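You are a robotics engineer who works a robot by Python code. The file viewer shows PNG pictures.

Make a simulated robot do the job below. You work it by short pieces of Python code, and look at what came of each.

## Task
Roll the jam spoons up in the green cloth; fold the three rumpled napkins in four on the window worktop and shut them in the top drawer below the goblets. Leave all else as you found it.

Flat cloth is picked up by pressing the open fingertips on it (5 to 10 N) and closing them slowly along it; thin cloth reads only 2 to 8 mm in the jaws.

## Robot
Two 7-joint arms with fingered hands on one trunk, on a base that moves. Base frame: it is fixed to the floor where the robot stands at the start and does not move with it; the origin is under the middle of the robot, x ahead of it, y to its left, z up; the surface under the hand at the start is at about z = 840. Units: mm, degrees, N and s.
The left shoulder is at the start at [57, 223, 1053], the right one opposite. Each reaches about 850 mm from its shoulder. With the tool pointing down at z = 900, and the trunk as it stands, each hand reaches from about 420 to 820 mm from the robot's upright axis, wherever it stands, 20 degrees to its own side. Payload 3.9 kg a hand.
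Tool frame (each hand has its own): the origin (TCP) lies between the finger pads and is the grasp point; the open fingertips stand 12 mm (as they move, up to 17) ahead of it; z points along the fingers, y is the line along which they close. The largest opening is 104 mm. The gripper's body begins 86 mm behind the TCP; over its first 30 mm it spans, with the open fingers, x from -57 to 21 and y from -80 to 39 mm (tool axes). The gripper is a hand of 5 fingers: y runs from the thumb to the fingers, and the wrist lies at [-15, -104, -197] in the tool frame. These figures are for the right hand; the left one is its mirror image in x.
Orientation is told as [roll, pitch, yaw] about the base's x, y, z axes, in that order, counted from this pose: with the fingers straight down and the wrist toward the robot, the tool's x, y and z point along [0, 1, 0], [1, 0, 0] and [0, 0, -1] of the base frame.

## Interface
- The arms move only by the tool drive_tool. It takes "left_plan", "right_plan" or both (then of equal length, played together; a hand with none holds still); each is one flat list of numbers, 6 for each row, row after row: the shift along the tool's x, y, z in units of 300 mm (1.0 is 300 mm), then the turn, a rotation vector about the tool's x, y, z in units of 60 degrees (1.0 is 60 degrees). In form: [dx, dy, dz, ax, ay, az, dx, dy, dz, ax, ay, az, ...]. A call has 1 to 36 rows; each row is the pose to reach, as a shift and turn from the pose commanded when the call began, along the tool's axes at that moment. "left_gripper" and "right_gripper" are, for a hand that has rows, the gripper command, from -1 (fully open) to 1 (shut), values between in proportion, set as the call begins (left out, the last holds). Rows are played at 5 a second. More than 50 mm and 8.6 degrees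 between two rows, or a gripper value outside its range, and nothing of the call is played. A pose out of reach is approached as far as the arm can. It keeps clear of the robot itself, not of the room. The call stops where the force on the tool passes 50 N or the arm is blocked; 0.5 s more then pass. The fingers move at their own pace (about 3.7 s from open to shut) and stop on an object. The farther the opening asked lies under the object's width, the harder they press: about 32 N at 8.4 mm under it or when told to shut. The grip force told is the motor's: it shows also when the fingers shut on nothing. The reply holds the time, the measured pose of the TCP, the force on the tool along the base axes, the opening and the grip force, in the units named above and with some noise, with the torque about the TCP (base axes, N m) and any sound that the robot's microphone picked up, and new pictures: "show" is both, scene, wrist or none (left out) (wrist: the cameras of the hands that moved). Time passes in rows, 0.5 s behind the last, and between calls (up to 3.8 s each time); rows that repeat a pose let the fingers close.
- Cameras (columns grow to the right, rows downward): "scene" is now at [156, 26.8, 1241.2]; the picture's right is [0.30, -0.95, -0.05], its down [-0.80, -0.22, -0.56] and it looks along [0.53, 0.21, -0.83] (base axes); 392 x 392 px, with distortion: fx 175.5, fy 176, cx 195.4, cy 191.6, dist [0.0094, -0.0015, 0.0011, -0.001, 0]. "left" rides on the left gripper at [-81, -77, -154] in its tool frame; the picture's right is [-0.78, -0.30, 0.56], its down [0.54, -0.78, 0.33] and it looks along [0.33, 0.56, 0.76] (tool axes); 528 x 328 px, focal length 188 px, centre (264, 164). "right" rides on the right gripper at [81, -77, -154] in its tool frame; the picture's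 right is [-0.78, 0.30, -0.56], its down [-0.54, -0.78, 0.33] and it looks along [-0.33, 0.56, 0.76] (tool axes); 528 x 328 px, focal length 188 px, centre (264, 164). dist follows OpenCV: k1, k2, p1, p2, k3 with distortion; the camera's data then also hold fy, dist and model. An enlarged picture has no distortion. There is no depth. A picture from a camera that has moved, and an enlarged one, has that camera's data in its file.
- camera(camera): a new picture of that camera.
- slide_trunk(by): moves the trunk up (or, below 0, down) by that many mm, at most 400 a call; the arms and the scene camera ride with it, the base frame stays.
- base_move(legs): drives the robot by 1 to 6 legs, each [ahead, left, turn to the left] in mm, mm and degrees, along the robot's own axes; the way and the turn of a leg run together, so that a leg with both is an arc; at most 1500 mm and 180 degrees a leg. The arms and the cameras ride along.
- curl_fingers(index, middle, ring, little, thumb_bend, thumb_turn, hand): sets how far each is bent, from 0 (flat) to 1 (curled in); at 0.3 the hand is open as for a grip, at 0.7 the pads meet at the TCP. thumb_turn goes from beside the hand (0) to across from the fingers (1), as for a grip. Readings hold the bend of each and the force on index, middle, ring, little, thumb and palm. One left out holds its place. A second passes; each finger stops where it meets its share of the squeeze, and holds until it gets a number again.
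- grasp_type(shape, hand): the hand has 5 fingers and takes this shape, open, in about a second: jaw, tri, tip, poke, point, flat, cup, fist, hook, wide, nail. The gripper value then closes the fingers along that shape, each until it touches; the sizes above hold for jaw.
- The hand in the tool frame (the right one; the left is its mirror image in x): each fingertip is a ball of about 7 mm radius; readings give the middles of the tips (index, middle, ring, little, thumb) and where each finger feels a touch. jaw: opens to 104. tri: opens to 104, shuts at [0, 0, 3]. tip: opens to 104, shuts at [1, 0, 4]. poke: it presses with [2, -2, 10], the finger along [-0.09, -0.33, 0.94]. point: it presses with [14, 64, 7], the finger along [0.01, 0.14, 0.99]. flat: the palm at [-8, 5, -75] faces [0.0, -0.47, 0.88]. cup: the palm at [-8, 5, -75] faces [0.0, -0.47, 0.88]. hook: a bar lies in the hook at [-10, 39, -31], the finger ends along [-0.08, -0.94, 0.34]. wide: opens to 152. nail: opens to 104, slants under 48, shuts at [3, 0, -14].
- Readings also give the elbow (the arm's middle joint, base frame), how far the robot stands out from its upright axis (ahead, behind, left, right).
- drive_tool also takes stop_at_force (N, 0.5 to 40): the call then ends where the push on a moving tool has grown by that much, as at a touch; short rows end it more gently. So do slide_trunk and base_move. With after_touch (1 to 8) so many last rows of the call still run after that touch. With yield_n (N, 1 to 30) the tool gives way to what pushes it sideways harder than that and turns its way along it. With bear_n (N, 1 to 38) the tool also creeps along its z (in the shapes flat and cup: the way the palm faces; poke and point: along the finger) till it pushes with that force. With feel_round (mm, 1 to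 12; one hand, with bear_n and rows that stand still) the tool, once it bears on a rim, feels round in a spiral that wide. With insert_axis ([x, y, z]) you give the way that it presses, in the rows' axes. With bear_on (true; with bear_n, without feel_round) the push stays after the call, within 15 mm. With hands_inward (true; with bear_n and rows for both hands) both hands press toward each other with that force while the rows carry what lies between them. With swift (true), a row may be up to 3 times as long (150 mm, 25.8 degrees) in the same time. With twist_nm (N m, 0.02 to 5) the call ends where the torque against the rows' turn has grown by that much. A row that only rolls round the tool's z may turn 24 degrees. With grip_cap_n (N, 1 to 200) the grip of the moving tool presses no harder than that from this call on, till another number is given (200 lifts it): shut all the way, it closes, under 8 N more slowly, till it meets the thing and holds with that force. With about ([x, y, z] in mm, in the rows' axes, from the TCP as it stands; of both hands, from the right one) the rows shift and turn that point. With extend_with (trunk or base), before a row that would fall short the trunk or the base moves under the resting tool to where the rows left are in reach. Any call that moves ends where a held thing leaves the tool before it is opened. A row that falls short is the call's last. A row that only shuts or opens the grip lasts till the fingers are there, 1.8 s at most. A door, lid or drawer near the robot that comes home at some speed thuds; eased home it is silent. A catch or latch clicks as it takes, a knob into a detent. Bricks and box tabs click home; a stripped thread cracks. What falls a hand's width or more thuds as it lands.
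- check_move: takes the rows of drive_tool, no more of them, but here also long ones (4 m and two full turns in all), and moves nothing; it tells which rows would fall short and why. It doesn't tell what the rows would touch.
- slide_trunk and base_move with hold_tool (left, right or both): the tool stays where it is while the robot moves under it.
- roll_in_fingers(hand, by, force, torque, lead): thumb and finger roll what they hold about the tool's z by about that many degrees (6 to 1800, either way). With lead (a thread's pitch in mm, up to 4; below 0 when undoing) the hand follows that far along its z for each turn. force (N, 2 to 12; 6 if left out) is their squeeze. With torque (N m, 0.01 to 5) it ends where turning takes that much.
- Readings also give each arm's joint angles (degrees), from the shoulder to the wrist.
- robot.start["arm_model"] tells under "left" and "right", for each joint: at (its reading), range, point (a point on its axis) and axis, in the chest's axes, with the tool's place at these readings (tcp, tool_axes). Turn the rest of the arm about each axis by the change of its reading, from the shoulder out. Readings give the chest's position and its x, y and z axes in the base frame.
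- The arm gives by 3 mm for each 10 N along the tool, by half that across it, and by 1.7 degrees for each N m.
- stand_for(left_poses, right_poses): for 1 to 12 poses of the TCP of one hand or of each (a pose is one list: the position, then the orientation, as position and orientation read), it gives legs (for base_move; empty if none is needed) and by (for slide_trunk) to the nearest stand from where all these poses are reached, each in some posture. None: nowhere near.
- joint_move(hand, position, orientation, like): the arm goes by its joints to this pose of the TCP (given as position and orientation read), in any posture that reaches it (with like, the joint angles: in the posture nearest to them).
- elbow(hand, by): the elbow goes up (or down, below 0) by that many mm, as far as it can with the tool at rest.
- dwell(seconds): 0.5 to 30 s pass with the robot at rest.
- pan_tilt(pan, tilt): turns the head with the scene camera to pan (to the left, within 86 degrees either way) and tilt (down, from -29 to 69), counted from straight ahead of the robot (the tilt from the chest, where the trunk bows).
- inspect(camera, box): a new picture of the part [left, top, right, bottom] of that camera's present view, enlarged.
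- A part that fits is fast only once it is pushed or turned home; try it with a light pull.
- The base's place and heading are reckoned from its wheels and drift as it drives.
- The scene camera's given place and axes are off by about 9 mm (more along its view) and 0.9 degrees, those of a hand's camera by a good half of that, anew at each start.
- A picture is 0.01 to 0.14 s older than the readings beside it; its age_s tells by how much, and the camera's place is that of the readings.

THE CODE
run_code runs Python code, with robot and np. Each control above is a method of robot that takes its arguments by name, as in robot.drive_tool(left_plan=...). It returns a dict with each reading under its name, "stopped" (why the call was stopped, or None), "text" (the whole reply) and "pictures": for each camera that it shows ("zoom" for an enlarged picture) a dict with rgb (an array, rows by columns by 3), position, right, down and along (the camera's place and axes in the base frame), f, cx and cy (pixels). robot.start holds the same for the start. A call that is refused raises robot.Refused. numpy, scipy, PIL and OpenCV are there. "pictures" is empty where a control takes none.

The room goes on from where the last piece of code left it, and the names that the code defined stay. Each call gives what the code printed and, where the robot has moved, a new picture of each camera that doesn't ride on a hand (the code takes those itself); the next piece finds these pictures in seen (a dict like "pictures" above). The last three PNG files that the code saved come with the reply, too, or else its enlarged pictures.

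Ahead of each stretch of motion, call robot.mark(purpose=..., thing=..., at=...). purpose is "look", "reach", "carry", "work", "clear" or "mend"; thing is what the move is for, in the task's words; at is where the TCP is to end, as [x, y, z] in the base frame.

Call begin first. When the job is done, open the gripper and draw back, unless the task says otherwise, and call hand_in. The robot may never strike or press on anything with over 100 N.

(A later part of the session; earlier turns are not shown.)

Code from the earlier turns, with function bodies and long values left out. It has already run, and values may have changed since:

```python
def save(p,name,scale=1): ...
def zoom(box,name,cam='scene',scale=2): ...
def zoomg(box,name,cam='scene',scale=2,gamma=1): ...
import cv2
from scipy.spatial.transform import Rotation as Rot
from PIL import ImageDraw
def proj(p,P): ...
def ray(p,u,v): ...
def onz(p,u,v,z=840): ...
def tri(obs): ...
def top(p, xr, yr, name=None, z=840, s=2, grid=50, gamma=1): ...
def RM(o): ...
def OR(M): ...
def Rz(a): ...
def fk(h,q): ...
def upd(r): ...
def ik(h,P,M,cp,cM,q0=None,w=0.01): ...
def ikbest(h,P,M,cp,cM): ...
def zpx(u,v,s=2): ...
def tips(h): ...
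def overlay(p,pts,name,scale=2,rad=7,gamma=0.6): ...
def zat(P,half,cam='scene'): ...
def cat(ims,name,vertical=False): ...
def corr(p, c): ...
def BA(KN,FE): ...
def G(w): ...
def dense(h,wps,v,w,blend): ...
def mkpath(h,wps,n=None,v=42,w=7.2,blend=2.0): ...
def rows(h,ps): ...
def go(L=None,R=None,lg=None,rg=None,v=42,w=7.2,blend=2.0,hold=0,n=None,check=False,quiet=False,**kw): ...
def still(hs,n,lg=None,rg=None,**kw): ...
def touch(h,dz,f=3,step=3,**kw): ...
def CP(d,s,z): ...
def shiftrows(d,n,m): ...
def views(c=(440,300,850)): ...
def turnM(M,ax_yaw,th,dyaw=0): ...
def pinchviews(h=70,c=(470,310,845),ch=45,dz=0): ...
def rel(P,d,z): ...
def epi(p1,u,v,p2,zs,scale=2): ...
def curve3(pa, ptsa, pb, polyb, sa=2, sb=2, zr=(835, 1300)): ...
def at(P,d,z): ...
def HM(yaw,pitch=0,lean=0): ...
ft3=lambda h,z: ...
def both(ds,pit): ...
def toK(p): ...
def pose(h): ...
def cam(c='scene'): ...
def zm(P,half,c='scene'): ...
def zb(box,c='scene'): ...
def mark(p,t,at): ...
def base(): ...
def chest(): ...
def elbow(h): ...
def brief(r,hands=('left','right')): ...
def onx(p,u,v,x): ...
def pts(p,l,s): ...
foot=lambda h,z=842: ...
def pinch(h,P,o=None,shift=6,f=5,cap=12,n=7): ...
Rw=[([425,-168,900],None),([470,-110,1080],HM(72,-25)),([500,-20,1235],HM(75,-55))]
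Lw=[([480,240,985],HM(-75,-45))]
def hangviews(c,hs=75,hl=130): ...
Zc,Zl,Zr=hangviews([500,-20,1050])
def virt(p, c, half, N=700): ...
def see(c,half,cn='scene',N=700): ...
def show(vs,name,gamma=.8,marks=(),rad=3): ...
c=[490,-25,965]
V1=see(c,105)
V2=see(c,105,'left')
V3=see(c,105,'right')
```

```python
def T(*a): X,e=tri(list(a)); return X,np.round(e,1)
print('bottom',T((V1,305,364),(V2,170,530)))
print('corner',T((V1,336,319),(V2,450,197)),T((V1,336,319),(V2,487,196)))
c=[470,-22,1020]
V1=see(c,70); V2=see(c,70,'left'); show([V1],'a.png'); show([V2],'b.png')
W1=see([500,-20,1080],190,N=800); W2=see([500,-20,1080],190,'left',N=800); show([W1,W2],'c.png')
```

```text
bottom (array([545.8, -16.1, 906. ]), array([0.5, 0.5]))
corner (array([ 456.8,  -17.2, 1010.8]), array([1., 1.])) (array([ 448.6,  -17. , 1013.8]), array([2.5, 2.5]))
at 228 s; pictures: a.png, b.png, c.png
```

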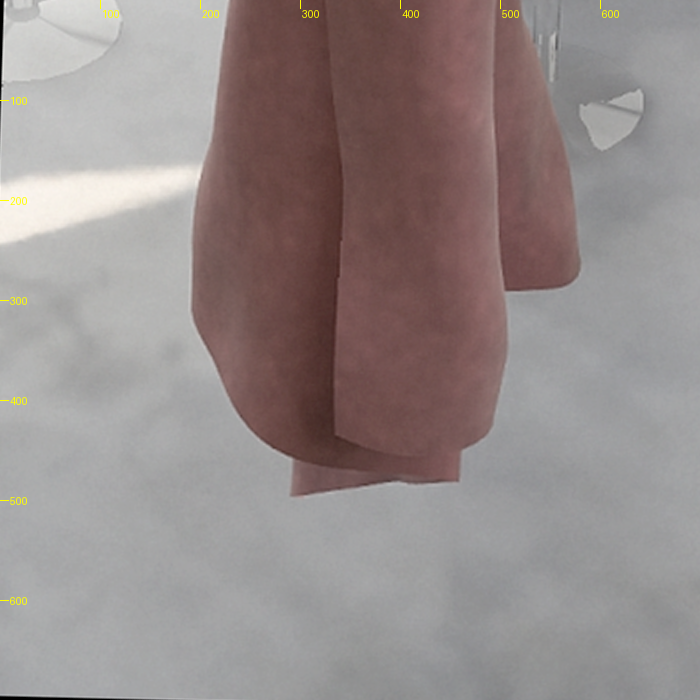

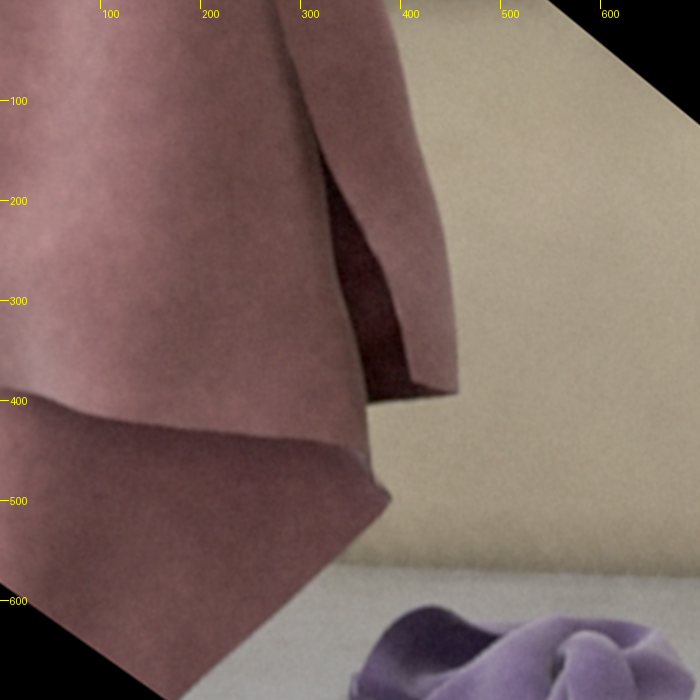

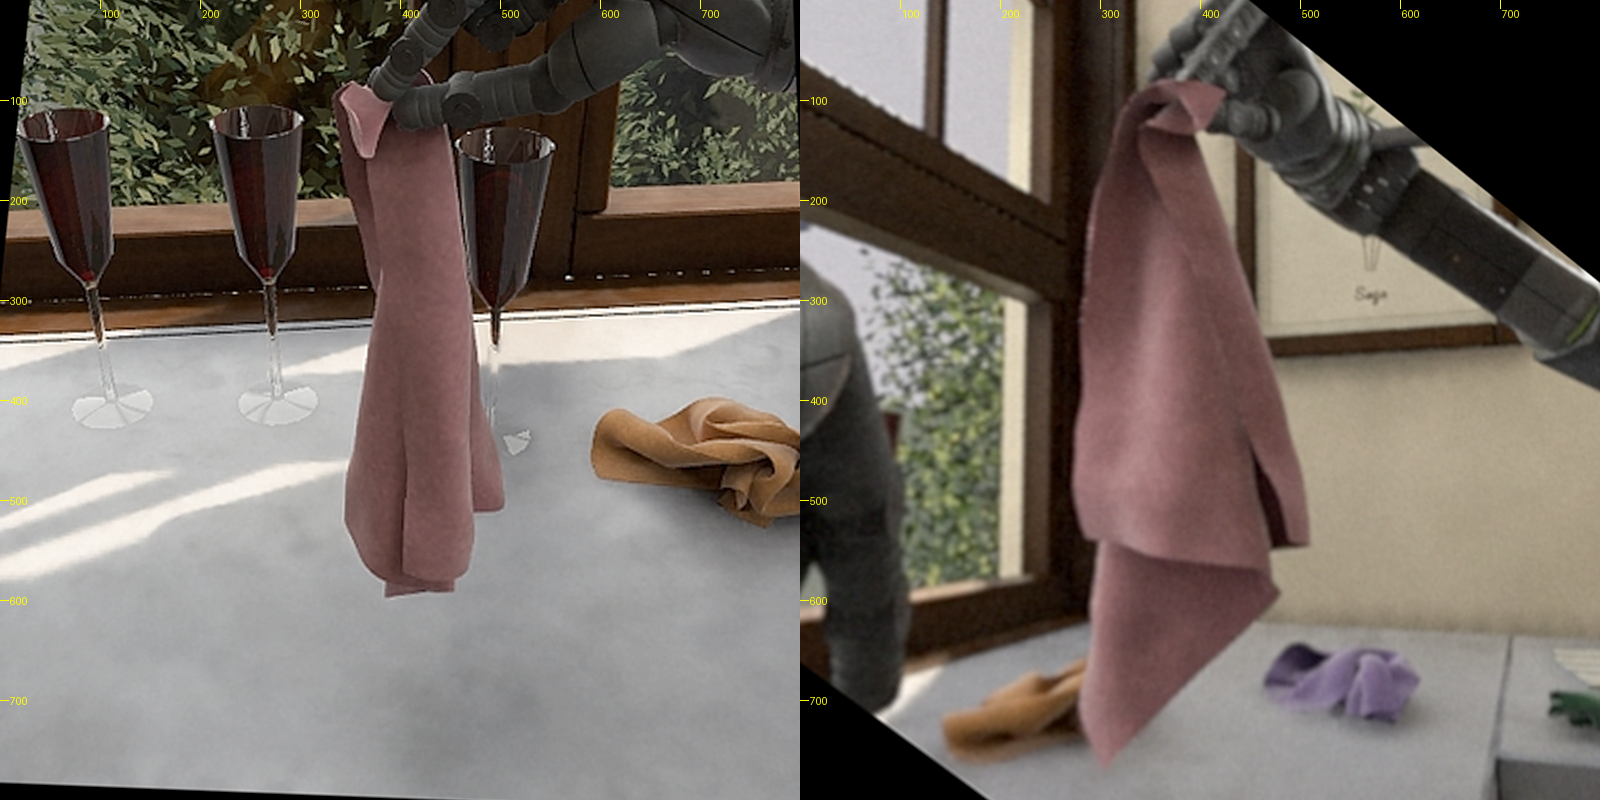

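```python
print('corner',T((V1,335,435),(V2,412,381)))
print('free edge'); 
for o in curve3(V2,[(403,330),(385,260),(355,205),(322,150)],V1,[(335,435),(334,350),(340,270),(343,180),(335,80),(328,0)],1,1,zr=(950,1150)): print(o)
print('bottom edge')
for o in curve3(V1,[(360,446),(400,455),(440,455),(475,446),(492,432)],V2,[(412,381),(435,388),(457,393),(420,399),(367,403)],1,1,zr=(950,1150)): print(o)
print('layer behind')
for o in curve3(V1,[(200,335),(230,400),(280,450),(330,466),(400,471)],V2,[(0,387),(100,415),(200,430),(340,444),(365,470),(390,497)],1,1,zr=(950,1150)): print(o)
print([ (y,(lambda d:V2['position']+d*(y-V2['position'][1])/d[1])(ray(V2,u,v))) for y,(u,v) in[(-25,(360,350)),(-25,(340,280)),(-35,(457,390))]])
```

```text
corner (array([ 454.9,  -17.1, 1013.1]), array([1.4, 1.4]))
free edge
(array([ 457.9,  -17.8, 1024.1]), np.float64(1.1))
(array([ 461.7,  -18.5, 1037.8]), np.float64(1.2))
(array([ 468.3,  -20.1, 1048.8]), np.float64(0.8))
(array([ 475.4,  -21.1, 1059.8]), np.float64(1.2))
bottom edge
(array([ 451.4,  -21.9, 1011. ]), np.float64(0.3))
(array([ 448.8,  -29.6, 1010.1]), np.float64(6.9))
(array([ 449.6,  -37.7, 1008.5]), np.float64(14.4))
(array([ 451.2,  -44.9, 1008.6]), np.float64(12.4))
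(array([ 453.7,  -48.6, 1009.7]), np.float64(2.5))
layer behind
(array([ 494.2,    6.7, 1005.7]), np.float64(1.3))
(array([ 475.5,    2. , 1003.8]), np.float64(1.0))
(array([464.4,  -7.1, 999.2]), np.float64(0.6))
(array([463.7, -17.3, 994.3]), np.float64(0.8))
(array([464.8, -31.9, 990.1]), np.float64(0.4))
[(-25, array([ 468.7,  -25. , 1019.8])), (-25, array([ 472.8,  -25. , 1033.9])), (-35, array([ 450.9,  -35. , 1011.5]))]
at 228 s; pictures: none, as the robot has not moved
```

```python
tgt=np.array([452,-29,1023.]); Mg=HM(28,0,-70)
mark('reach','red napkin, second corner',tgt)
Lw=[(tgt+[-25,120,-10],HM(0,-12,-62)),(tgt+[-8,45,0],Mg)]
go(L=Lw+[(tgt,Mg)],check=True)
r=go(L=Lw,v=[35,25],lg=G(15),hold=1); print(tips('left')[[0,4]])
c=[460,-15,1020]
V1=see(c,60); V2=see(c,60,'left'); show([V1,V2],'a.png')
```

```text
18 rows; every row is in reach
left fingertips at the last pose, as now bent (base frame): [[-46.0, 468.0, 1021.0], [-73.0, 419.0, 1030.0], [-82.0, 409.0, 1018.0], [-90.0, 401.0, 1009.0], [-23.0, 435.0, 1022.0]]
t 233.2 stopped: None
  left [ 443.8   16.5 1023.3] [-70.   -0.1  28. ] F [ 0.1 -1.3  0.1] w 15.7 gf 0.1 gap 29.7 elbow [137. 320. 871.]
[[ 457.7   19.8 1022.1]
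 [ 431.2    6.5 1021.9]]
at 233 s; pictures: scene, a.png
```

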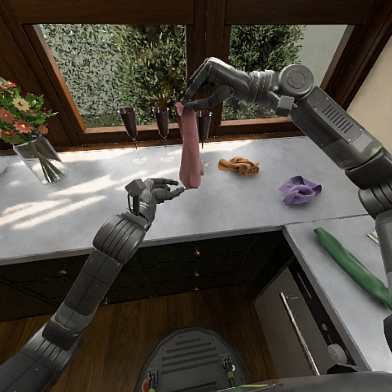

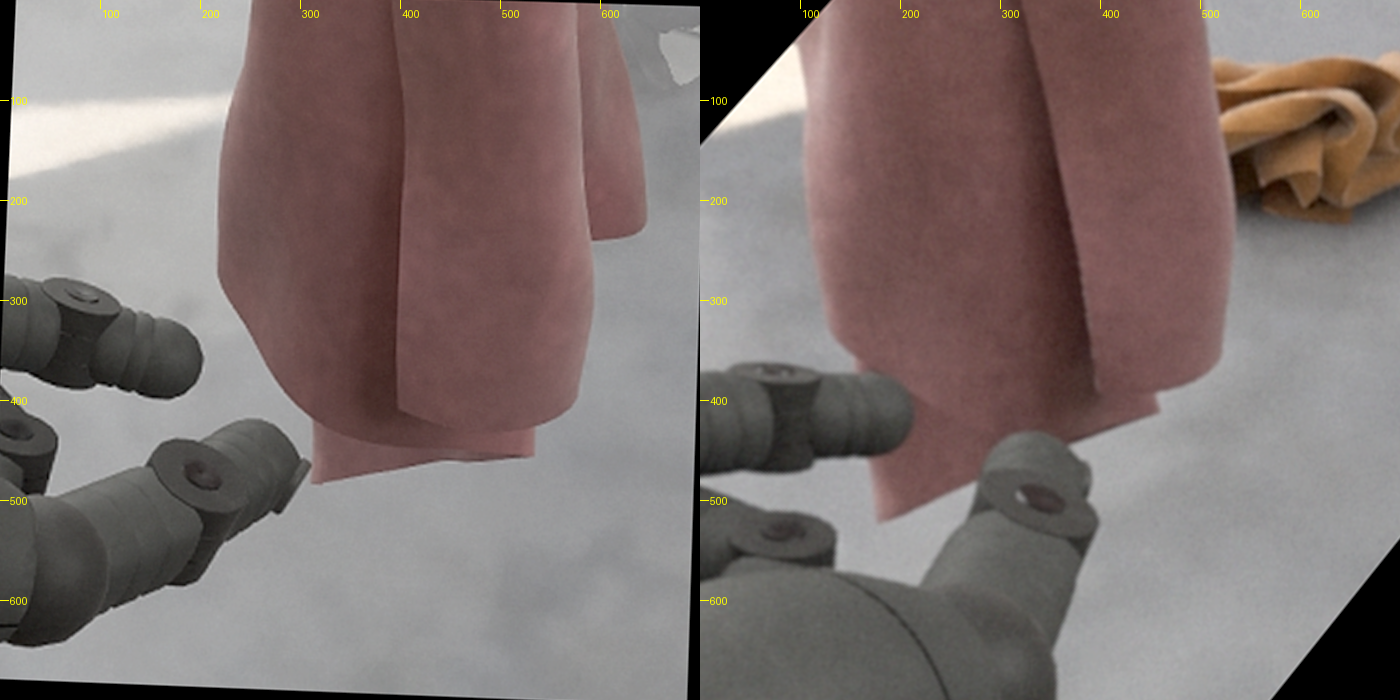

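```python
Cn,e=T((V1,397,408),(V2,397,393)); Ix,e2=T((V1,160,357),(V2,168,412)); print(Cn,e,Ix,e2,tips('left')[0])
for o in curve3(V1,[(397,330),(400,240),(404,150)],V2,[(397,393),(385,310),(368,200),(345,90),(322,0)],1,1,zr=(950,1150)): print(o)
for o in curve3(V1,[(440,424),(490,430),(540,425),(575,405)],V2,[(397,393),(440,393),(490,380),(520,360)],1,1,zr=(950,1150)): print(o)
```

```text
[ 456.7  -23.  1008.8] [0.1 0.1] [ 464.6   17.4 1017.3] [0.4 0.4] [ 457.7   19.8 1022.1]
(array([ 461.2,  -23.3, 1022.8]), np.float64(1.1))
(array([ 467.4,  -24.3, 1037.6]), np.float64(1.2))
(array([ 474.9,  -25.6, 1051. ]), np.float64(1.4))
(array([ 437.6,  -28. , 1022.4]), np.float64(2.7))
(array([ 449.2,  -38.2, 1009.1]), np.float64(5.1))
(array([486.5, -53.6, 973.6]), np.float64(0.2))
(array([516.1, -65.9, 950.1]), np.float64(9.2))
at 233 s; pictures: none, as the robot has not moved
```

```python
tgt=np.array([450.5,-32,1024.])
r=go(L=[(tgt+[-1,16,0],None),(tgt,None)],v=9,hold=2)
c=[455,-22,1020]
V1=see(c,50); V2=see(c,50,'left'); show([V1,V2],'a.png')
```

```text
t 235.3 stopped: None
  left [ 450.   -32.  1023.2] [-70.   -0.1  28. ] F [ 0.  -1.2  0. ] w 15.7 gf 0.0 gap 29.7 elbow [180. 315. 895.]
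at 235 s; pictures: scene, a.png
```

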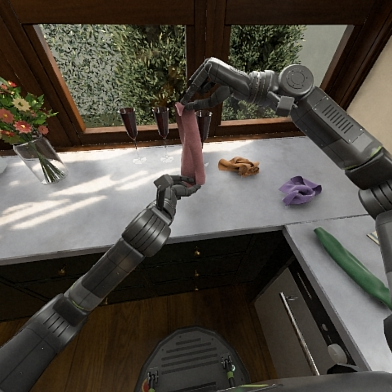

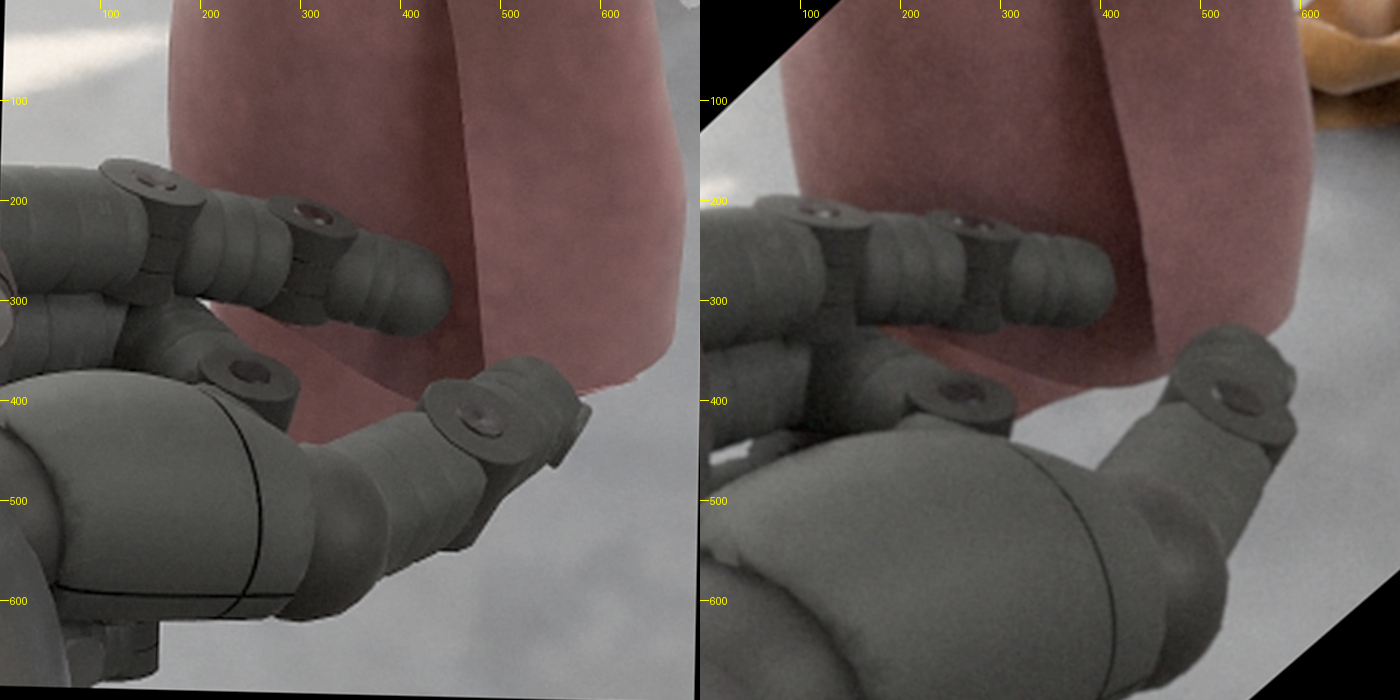

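```python
Ix,e2=T((V1,405,288),(V2,370,282)); off=tips('left')[0]-Ix; print(Ix,e2,tips('left')[[0,4]])
for o in curve3(V2,[(457,358),(449,280),(438,200),(415,90)],V1,[(490,400),(487,370),(477,260),(466,150),(450,0)],1,1,zr=(980,1100)): print(o[0]+off,o[1])
for o in curve3(V2,[(590,310),(603,200)],V1,[(670,345),(680,270),(685,190),(672,90)],1,1,zr=(980,1100)): print(o[0]+off,o[1])
print(V1['position'],V2['position'])
V3=cam('right'); overlay(V3,[],'c.png',2,gamma=.85)
```

```text
[ 472.2  -32.2 1015.6] [0.1 0.1] [[ 463.9  -28.6 1022. ]
 [ 437.4  -42.  1021.8]]
[ 455.1  -40.1 1009.6] 0.3
[ 457.3  -38.9 1024.6] 0.5
[ 460.4  -37.9 1037.9] 1.1
[ 468.1  -37.  1052.5] 0.4
[ 462.   -68.6 1004.8] 16.6
[ 465.5  -70.1 1025.4] 0.8
[  71.9   21.6 1373.1] [ 322.3   30.  1155.1]
at 235 s; pictures: c.png
```

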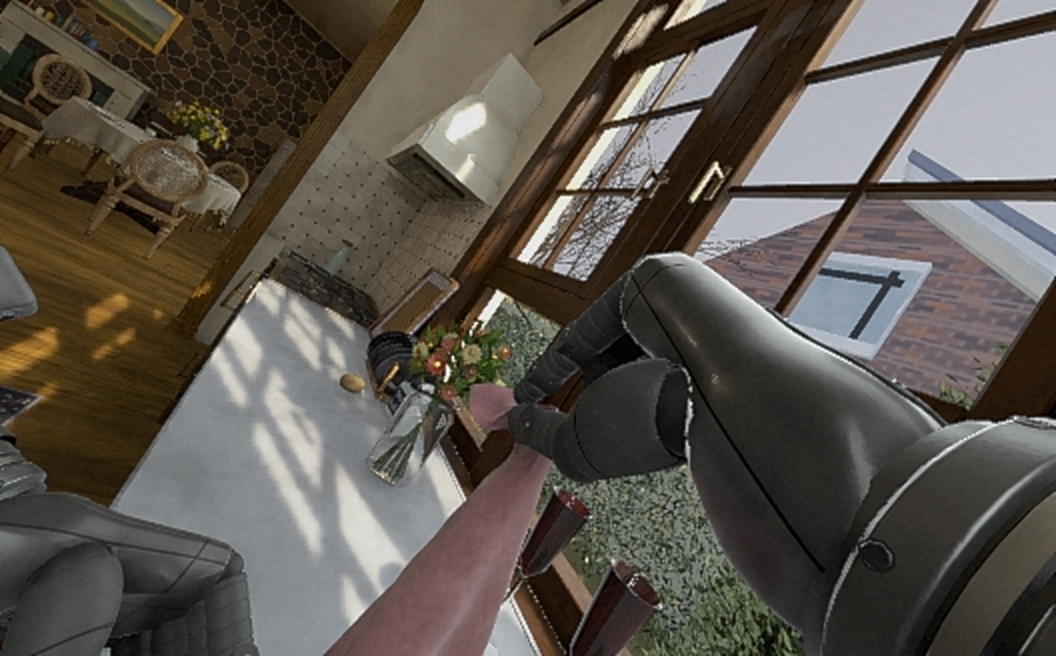

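```python
PL,PR=pose('left')[0],pose('right')[0]
r=go(L=[(PL+[-1.5,-11,0],None)],R=[(PR+[2,10,0],None)],v=6,hold=3)
c=[455,-35,1020]
V1=see(c,50); V2=see(c,50,'left'); show([V1,V2],'a.png')
```

```text
t 237.6 stopped: None
  left [ 448.   -42.7 1023.3] [-70.   -0.1  28. ] F [ 0.2 -1.3  0. ] w 15.7 gf 0.1 gap 29.7 elbow [180. 304. 894.]
  right [ 502.1   -8.8 1231. ] [  0.4 -54.9  74.8] F [-0.4  0.2 -0.4] w 0.0 gf 12.1 gap 15.0 elbow [ 240. -391. 1130.]
at 238 s; pictures: scene, a.png
```

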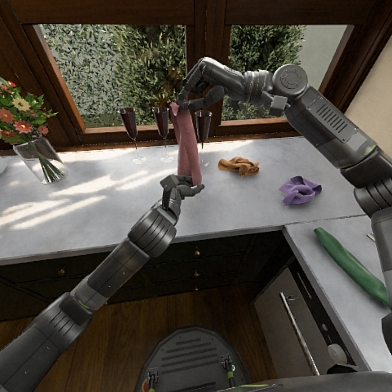

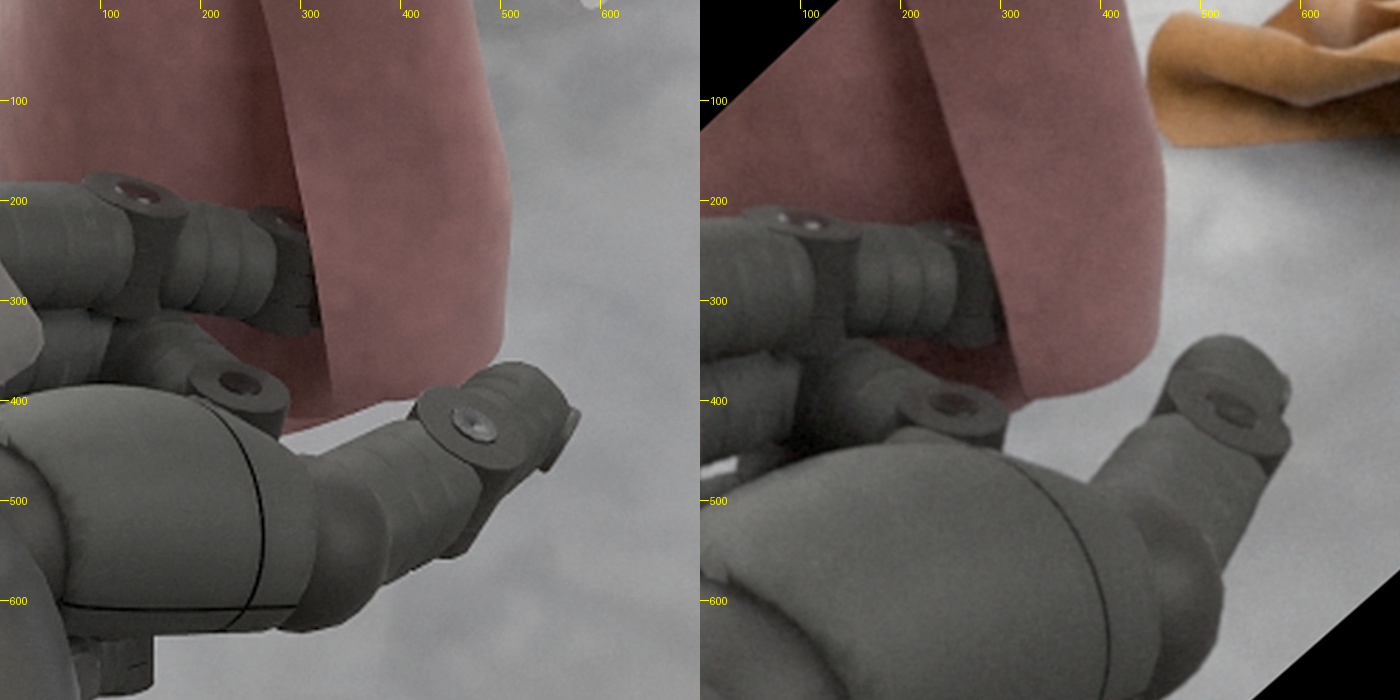

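```python
print(pose('left'), pose('right'))
print(tips('left'))
```

```text
(array([ 448. ,  -42.7, 1023.3]), array([[-0.2,  0.9,  0.4],
       [ 0.3,  0.5, -0.8],
       [-0.9,  0. , -0.3]])) (array([ 502.1,   -8.8, 1231. ]), array([[-1. ,  0.2,  0.2],
       [ 0.3,  0.6,  0.8],
       [ 0. ,  0.8, -0.6]]))
[[ 461.9  -39.4 1022.1]
 [ 421.9   -2.2 1031. ]
 [ 413.     8.  1018.1]
 [ 408.2   15.8 1010.2]
 [ 435.4  -52.7 1021.9]]
at 238 s; pictures: none, as the robot has not moved
```

```python
c=(455,-35,1020)
A=see(c,110); B=see(c,110,'left'); 
show([A,B],'a.png',marks=list(tips('left')[[0,4]]))
S=cam('scene'); overlay(S,[],'b.png',2.5,gamma=.8)
Lc=cam('left'); overlay(Lc,[],'c.png',2,gamma=.8)
```

```text
at 238 s; pictures: a.png, b.png, c.png
```

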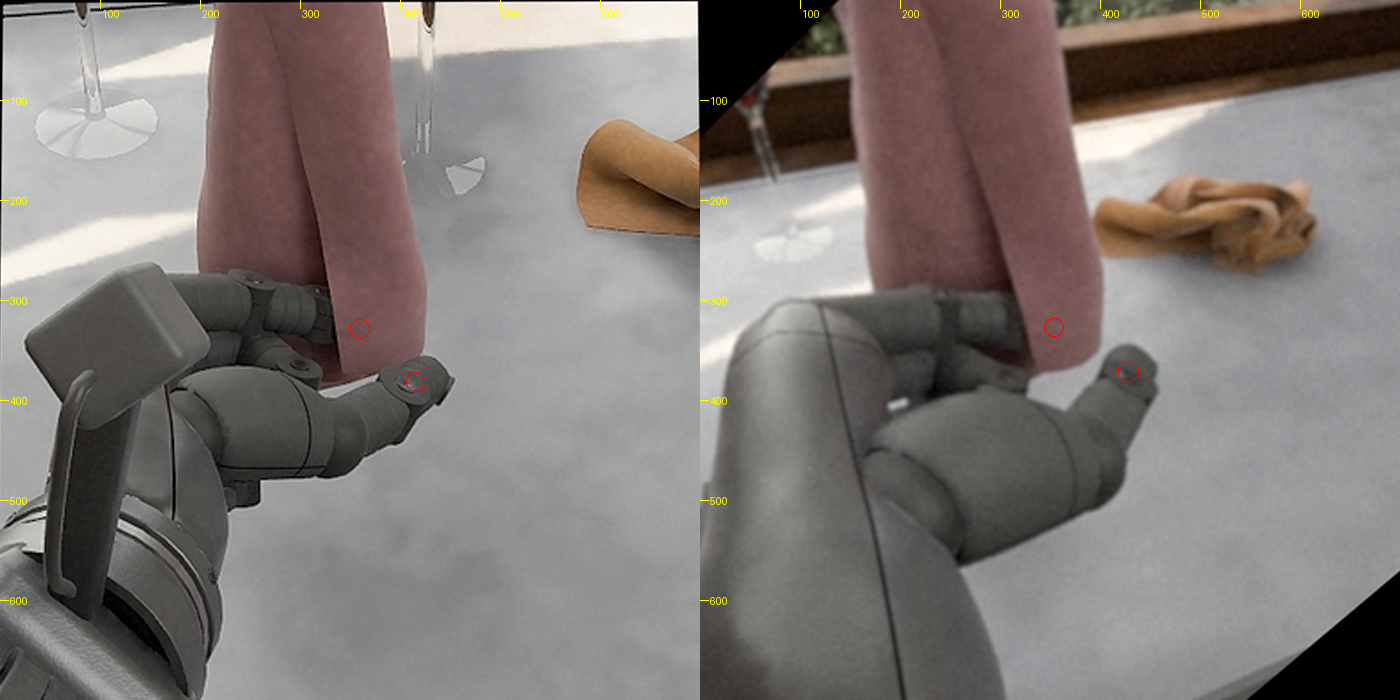

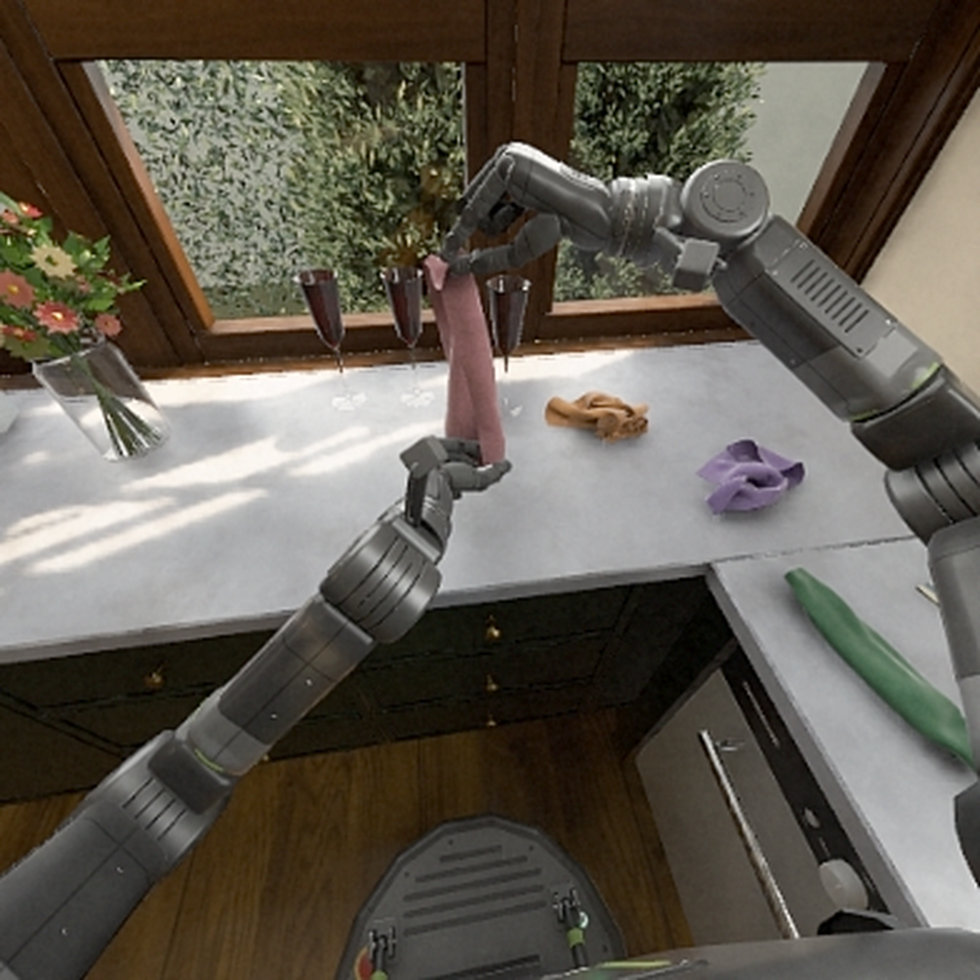

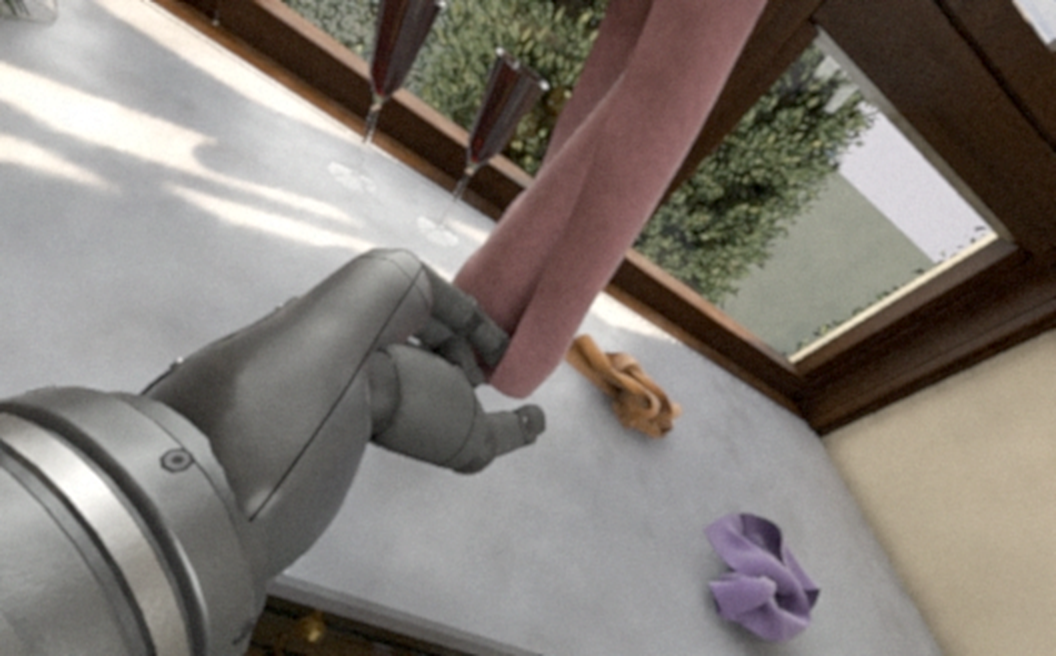

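```python
mark('reach','red napkin second corner',pose('left')[0])
r=still(['left'],4,lg=1,grip_cap_n=12)
A=see(c,90); B=see(c,90,'left'); 
show([A,B],'a.png',marks=list(tips('left')[[0,4]]))
print(r['text'])
```

```text
t 240.7 stopped: None
  left [ 448.   -42.7 1023.3] [-70.   -0.1  28. ] F [ 0.2 -1.2  0.1] w 0.0 gf 12.4 gap 14.0 elbow [180. 304. 894.]
t: 240.7
left_position: [-23.2, 449.4, 1023.3]
left_orientation: [-70.0, -0.1, 126.4]
left_wrist_force: [1.2, 0.4, 0.1]
left_mean force: [1.27, 0.32, 0.09]
left_wrist_torque: [-0.05, 0.07, 0.13]
left_width: 0.0
left_finger_force: 12.4
left_shape: tip
left_bend: [0.65, 1.0, 1.0, 1.0, 0.7, 1.0]
left_finger forces: [0.0, 0.1, 0.1, 0.0, 0.0, 0.1]
left_fingertips: [[-2.1, 8.0, 4.6], [8.7, -3.6, -57.6], [25.1, -7.2, -63.5], [37.1, -6.0, -70.5], [-0.2, -5.9, 3.9]]
left_joint angles: [35.7, 10.0, -49.8, 122.3, -8.5, -72.2, 115.2]
left_elbow: [-327.0, 134.0, 894.0]
right_position: [-64.4, 497.6, 1231.6]
right_orientation: [0.3, -55.0, 173.2]
right_wrist_force: [-0.1, -0.2, -0.3]
right_mean force: [-0.02, -0.22, -0.32]
right_wrist_torque: [-0.01, 0.02, -0.01]
right_width: 0.0
right_finger_force: 12.3
right_shape: tip
right_bend: [0.7, 1.0, 1.0, 1.0, 0.68, 1.0]
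right_finger forces: [0.0, 0.0, 0.1, 0.0, 0.0, 0.0]
right_fingertips: [[2.4, 4.0, 2.8], [-9.2, -3.2, -58.7], [-24.9, -4.6, -65.5], [-37.3, -5.6, -71.2], [-0.9, -10.6, 3.4]]
right_joint angles: [83.6, 42.1, -57.2, 88.1, 140.1, -40.3, -50.0]
right_elbow: [352.0, 295.0, 1130.0]
left joints allow a turn about the tool's z of: [340.0, -60.0]
trunk travel left (down, up): [-277.0, 115.0]
robot x, y, heading: [-37.8, -41.5, 97.9]
stands out: [580.0, 380.0, 340.0, 510.0]
chest position: [-32.3, -52.6, 1161.8]
chest axes: [[-0.1378, 0.9892, -0.0503], [-0.9904, -0.1379, 0.001], [-0.0059, 0.05, 0.9987]]
head pan, tilt: [-8.1, 42.1]
at 241 s; pictures: scene, a.png
```

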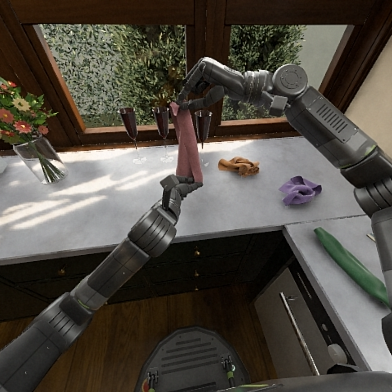

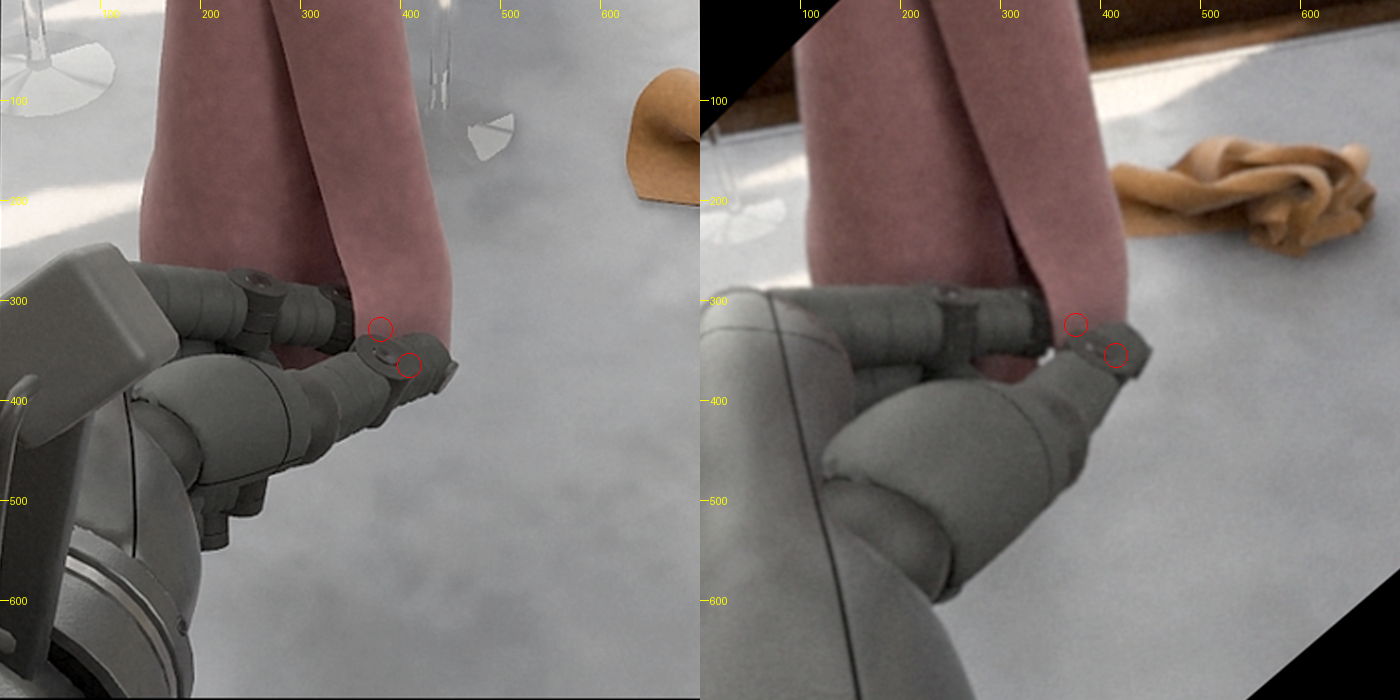

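```python
Lw=[((470,215,1130),HM(0,0,-20))]; Rw=[((470,7,1130),HM(75,-25))]
r=go(L=Lw,R=Rw,check=True,v=25)
Z=see(pose('right')[0],50); Z2=see(pose('right')[0],60,'right'); show([Z,Z2],'a.png',marks=list(tips('right')[[0,4]]))
```

```text
14 rows; every row is in reach
left fingertips at the last pose, as now bent (base frame): [[-279.0, 443.0, 1126.0], [-309.0, 427.0, 1182.0], [-325.0, 422.0, 1182.0], [-338.0, 420.0, 1184.0], [-279.0, 429.0, 1127.0]]
right fingertips at the last pose, as now bent (base frame): [[-81.0, 463.0, 1128.0], [-47.0, 470.0, 1182.0], [-42.0, 486.0, 1188.0], [-36.0, 497.0, 1192.0], [-68.0, 465.0, 1123.0]]
at 241 s; pictures: scene, a.png
```

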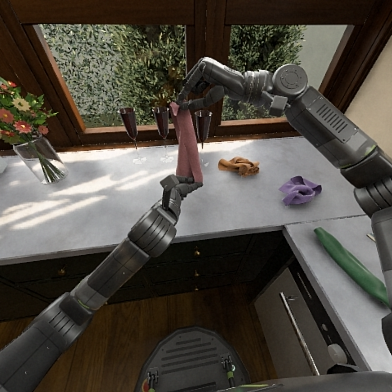

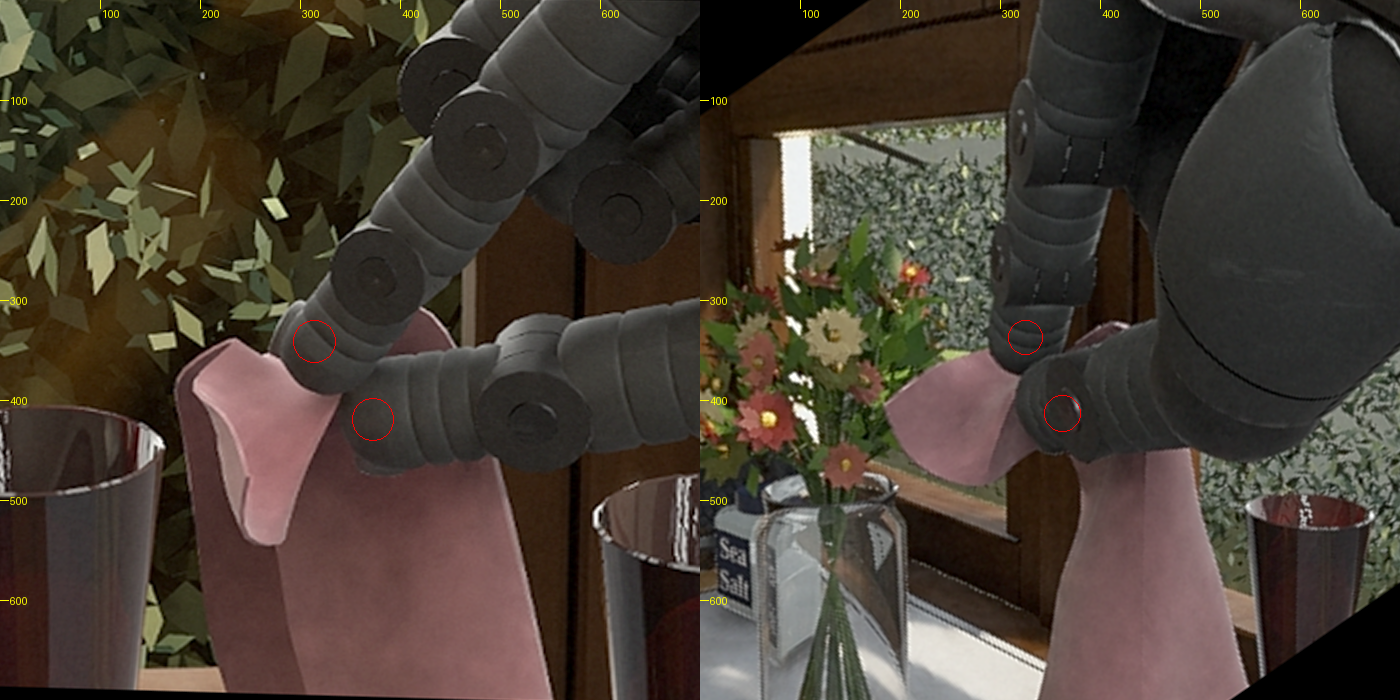

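```python
Lw=[((490,215,1120),HM(0,-10,-5))]; Rw=[((490,5,1120),HM(95,-45))]
r=go(L=Lw,R=Rw,check=True,v=25)
if 'every row' in r['text']:
    mark('work','red napkin',(490,215,1120))
    go(L=Lw,R=Rw,v=25,hold=2)
    c=(490,110,1000)
    A=see(c,190); B=see(c,190,'right'); show([A,B],'a.png')
    Lc=cam('left'); overlay(Lc,[],'b.png',2,gamma=.8)
```

```text
14 rows; every row is in reach
left fingertips at the last pose, as now bent (base frame): [[-283.0, 463.0, 1117.0], [-296.0, 439.0, 1176.0], [-312.0, 433.0, 1180.0], [-324.0, 431.0, 1185.0], [-283.0, 449.0, 1115.0]]
right fingertips at the last pose, as now bent (base frame): [[-81.0, 481.0, 1120.0], [-36.0, 503.0, 1160.0], [-34.0, 520.0, 1164.0], [-32.0, 533.0, 1166.0], [-72.0, 487.0, 1111.0]]
t 244.9 stopped: None
  left [ 490.8  213.9 1119.7] [-5.2 -9.7  0. ] F [-0.3 -0.4  0.1] w 0.0 gf 12.4 gap 14.0 elbow [ 252.  457. 1101.]
  right [ 490.9    4.7 1120.1] [ -0.1 -45.   95. ] F [-0.2  0.1  0. ] w 0.0 gf 12.2 gap 15.0 elbow [ 268. -343. 1093.]
at 246 s; pictures: scene, a.png, b.png
```

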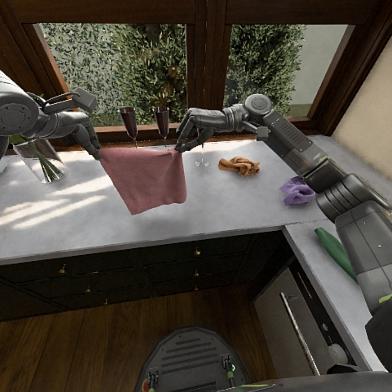

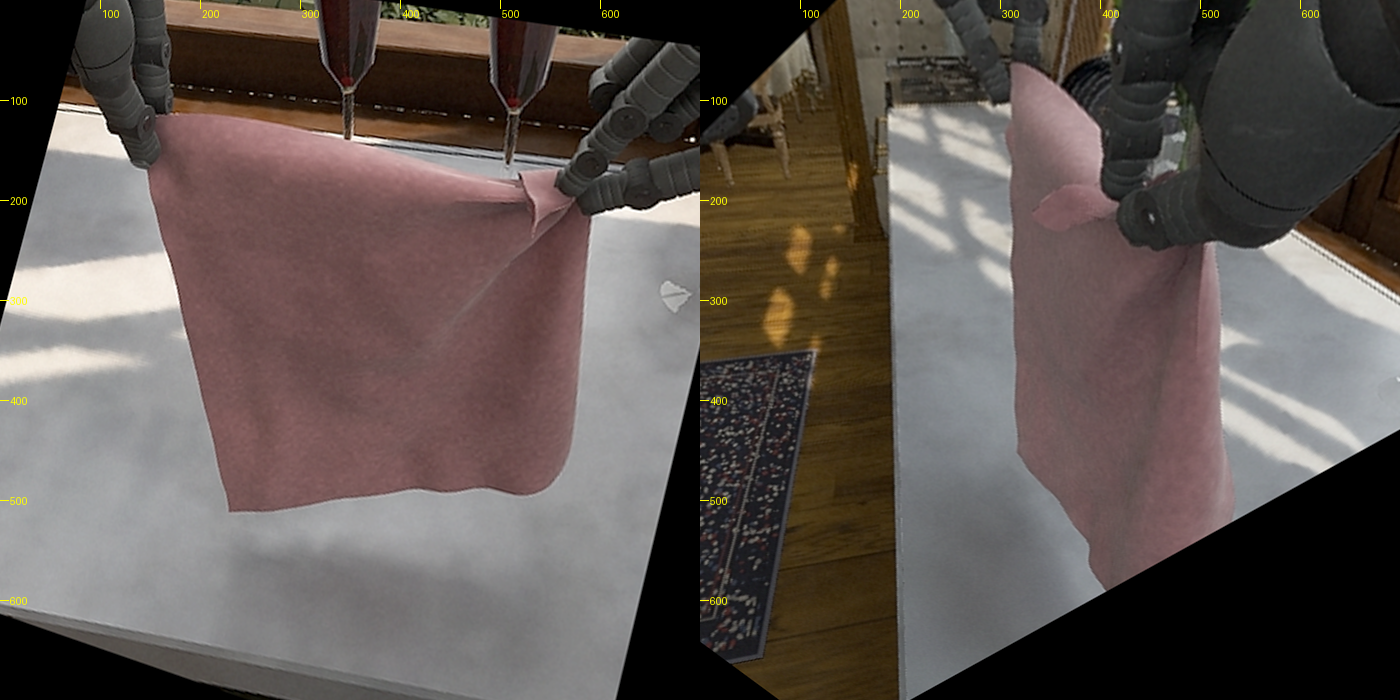

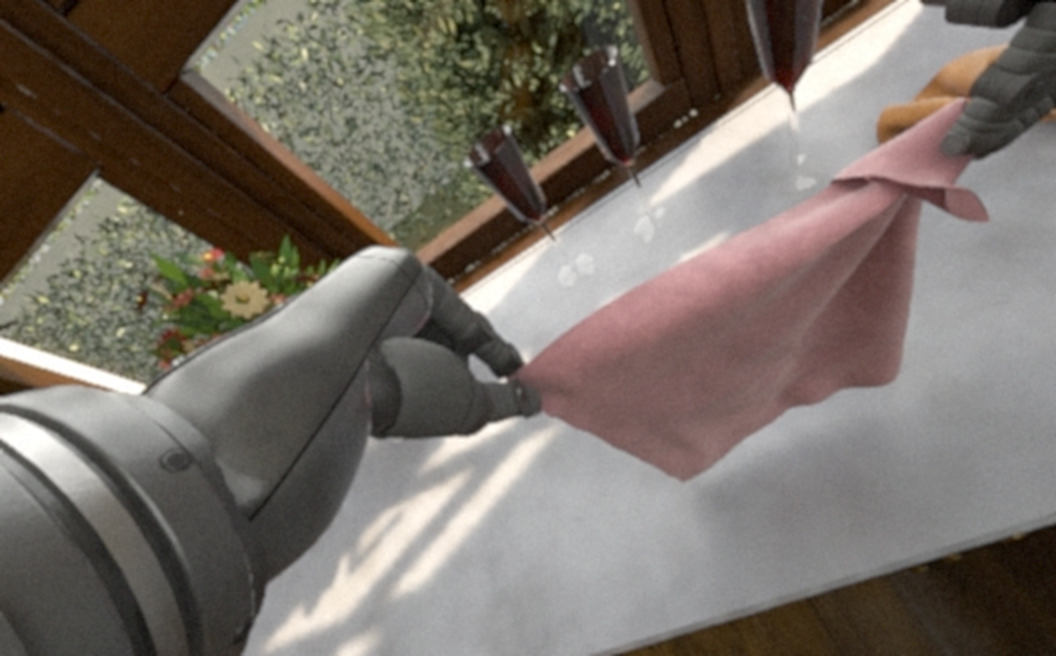

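```python
def swing(c0,c1,a0,a1,sep,ML0,ML1,MR0,MR1,k=4):
    from scipy.spatial.transform import Slerp
    Lw=[];Rw=[]
    sl=Slerp([0,1],Rot.from_matrix([ML0,ML1])); sr=Slerp([0,1],Rot.from_matrix([MR0,MR1]))
    for t in np.arange(1,k+1)/k:
        c=np.array(c0,float)*(1-t)+np.array(c1,float)*t; a=np.radians(a0*(1-t)+a1*t); d=np.array([np.cos(a),np.sin(a),0])*sep/2
        Lw.append((c+d,sl(t).as_matrix())); Rw.append((c-d,sr(t).as_matrix()))
    return Lw,Rw
for yl,yr,pr,pl in [(-90,120,-15,0),(-80,120,-15,0),(-80,135,-15,0)]:
    Lw,Rw=swing((490,110,1120),(545,30,1105),90,0,209,pose('left')[1],HM(yl,pl,0),pose('right')[1],HM(yr,pr))
    r=go(L=Lw,R=Rw,check=True,v=25)
for h,P,M in [('left',(650,30,855),HM(-90,20)),('left',(650,30,855),HM(-80,20)),('left',(650,170,950),HM(-90,-20)),('right',(440,30,855),HM(135,0)),('right',(440,30,855),HM(120,-10)),('right',(440,170,950),HM(120,-20))]:
    print(h,P,ikbest(h,np.array(P,float),M,*chest()))
```

```text
15 rows; left hand would fall short: row 12, 13, 14, 15 (row 12: the arm is stretched; short by 16.0 mm and 6.0 degrees; no clear posture reaches the last pose from here; it does with the base 200.0 mm ahead and 0.0 to the left; with extend_with the robot looks for a place from which the rows are in reach)
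left fingertips at the last pose, as now bent (base frame): [[-117.0, 637.0, 1101.0], [-128.0, 646.0, 1164.0], [-134.0, 662.0, 1172.0], [-135.0, 673.0, 1177.0], [-131.0, 637.0, 1102.0]]
right fingertips at the last pose, as now bent (base frame): [[-96.0, 426.0, 1102.0], [-85.0, 449.0, 1161.0], [-93.0, 464.0, 1167.0], [-98.0, 475.0, 1172.0], [-88.0, 437.0, 1099.0]]
14 rows; left hand would fall short: row 12, 13, 14 (row 12: the arm is stretched; short by 22.0 mm and 7.0 degrees; no clear posture reaches the last pose from here; it does with the base 100.0 mm ahead and 0.0 to the left; it does with the tool turned by [28.0, 9.0, 0.0] degrees about the base axes; with extend_with the robot looks for a place from which the rows are in reach)
left fingertips at the last pose, as now bent (base frame): [[-117.0, 639.0, 1101.0], [-130.0, 646.0, 1164.0], [-138.0, 660.0, 1172.0], [-141.0, 671.0, 1177.0], [-131.0, 636.0, 1102.0]]
right fingertips at the last pose, as now bent (base frame): [[-96.0, 426.0, 1102.0], [-85.0, 449.0, 1161.0], [-93.0, 464.0, 1167.0], [-98.0, 475.0, 1172.0], [-88.0, 437.0, 1099.0]]
14 rows; left hand would fall short: row 12, 13, 14 (row 12: the arm is stretched; short by 22.0 mm and 7.0 degrees; no clear posture reaches the last pose from here; it does with the base 100.0 mm ahead and 0.0 to the left; it does with the tool turned by [28.0, 9.0, 0.0] degrees about the base axes; with extend_with the robot looks for a place from which the rows are in reach)
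left fingertips at the last pose, as now bent (base frame): [[-117.0, 639.0, 1101.0], [-130.0, 646.0, 1164.0], [-138.0, 660.0, 1172.0], [-141.0, 671.0, 1177.0], [-131.0, 636.0, 1102.0]]
right fingertips at the last pose, as now bent (base frame): [[-95.0, 426.0, 1102.0], [-90.0, 451.0, 1161.0], [-102.0, 463.0, 1167.0], [-109.0, 472.0, 1172.0], [-89.0, 439.0, 1099.0]]
left (650, 30, 855) (array([ 84.3, -12.9, -76.8,   7.3,  89.9, -67.5, -73.4]), np.float64(50.52191672722877), array([ 305. ,  168.9, 1116.9]), np.float64(5.275261642404934))
left (650, 30, 855) (array([ 84.1, -12.9, -74.4,   7.3,  86.4, -65.7, -63.3]), np.float64(46.64873665626287), array([ 305. ,  169.1, 1116.5]), np.float64(5.276023224918438))
left (650, 170, 950) (array([ 86.5,   9.8, -67.3,   7.2, 124.4, -83.8, -95.6]), np.float64(31.04973844250434), array([ 318.7,  298.7, 1130.6]), np.float64(5.248456652428806))
right (440, 30, 855) (array([ 76.8,  12.7, -80.6,  60.2, 110.6, -87. , -90.8]), np.float64(0.0033751972741089655), array([ 301.7, -237.8, 1072.8]), np.float64(27.983272697174854))
right (440, 30, 855) (array([ 68.9,  17.8, -69.6,  63.8, 110.5, -82.2, -81.8]), np.float64(0.002575802928073841), array([ 282.3, -267.4, 1036.6]), np.float64(32.81581807808817))
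right (440, 170, 950) (array([ 75.9,  -1. , -64.4,  48.9, 115.4, -82.6, -76.5]), np.float64(0.005231470251713989), array([ 305.7, -161.4, 1072.1]), np.float64(22.005160925788314))
at 248 s; pictures: scene
```

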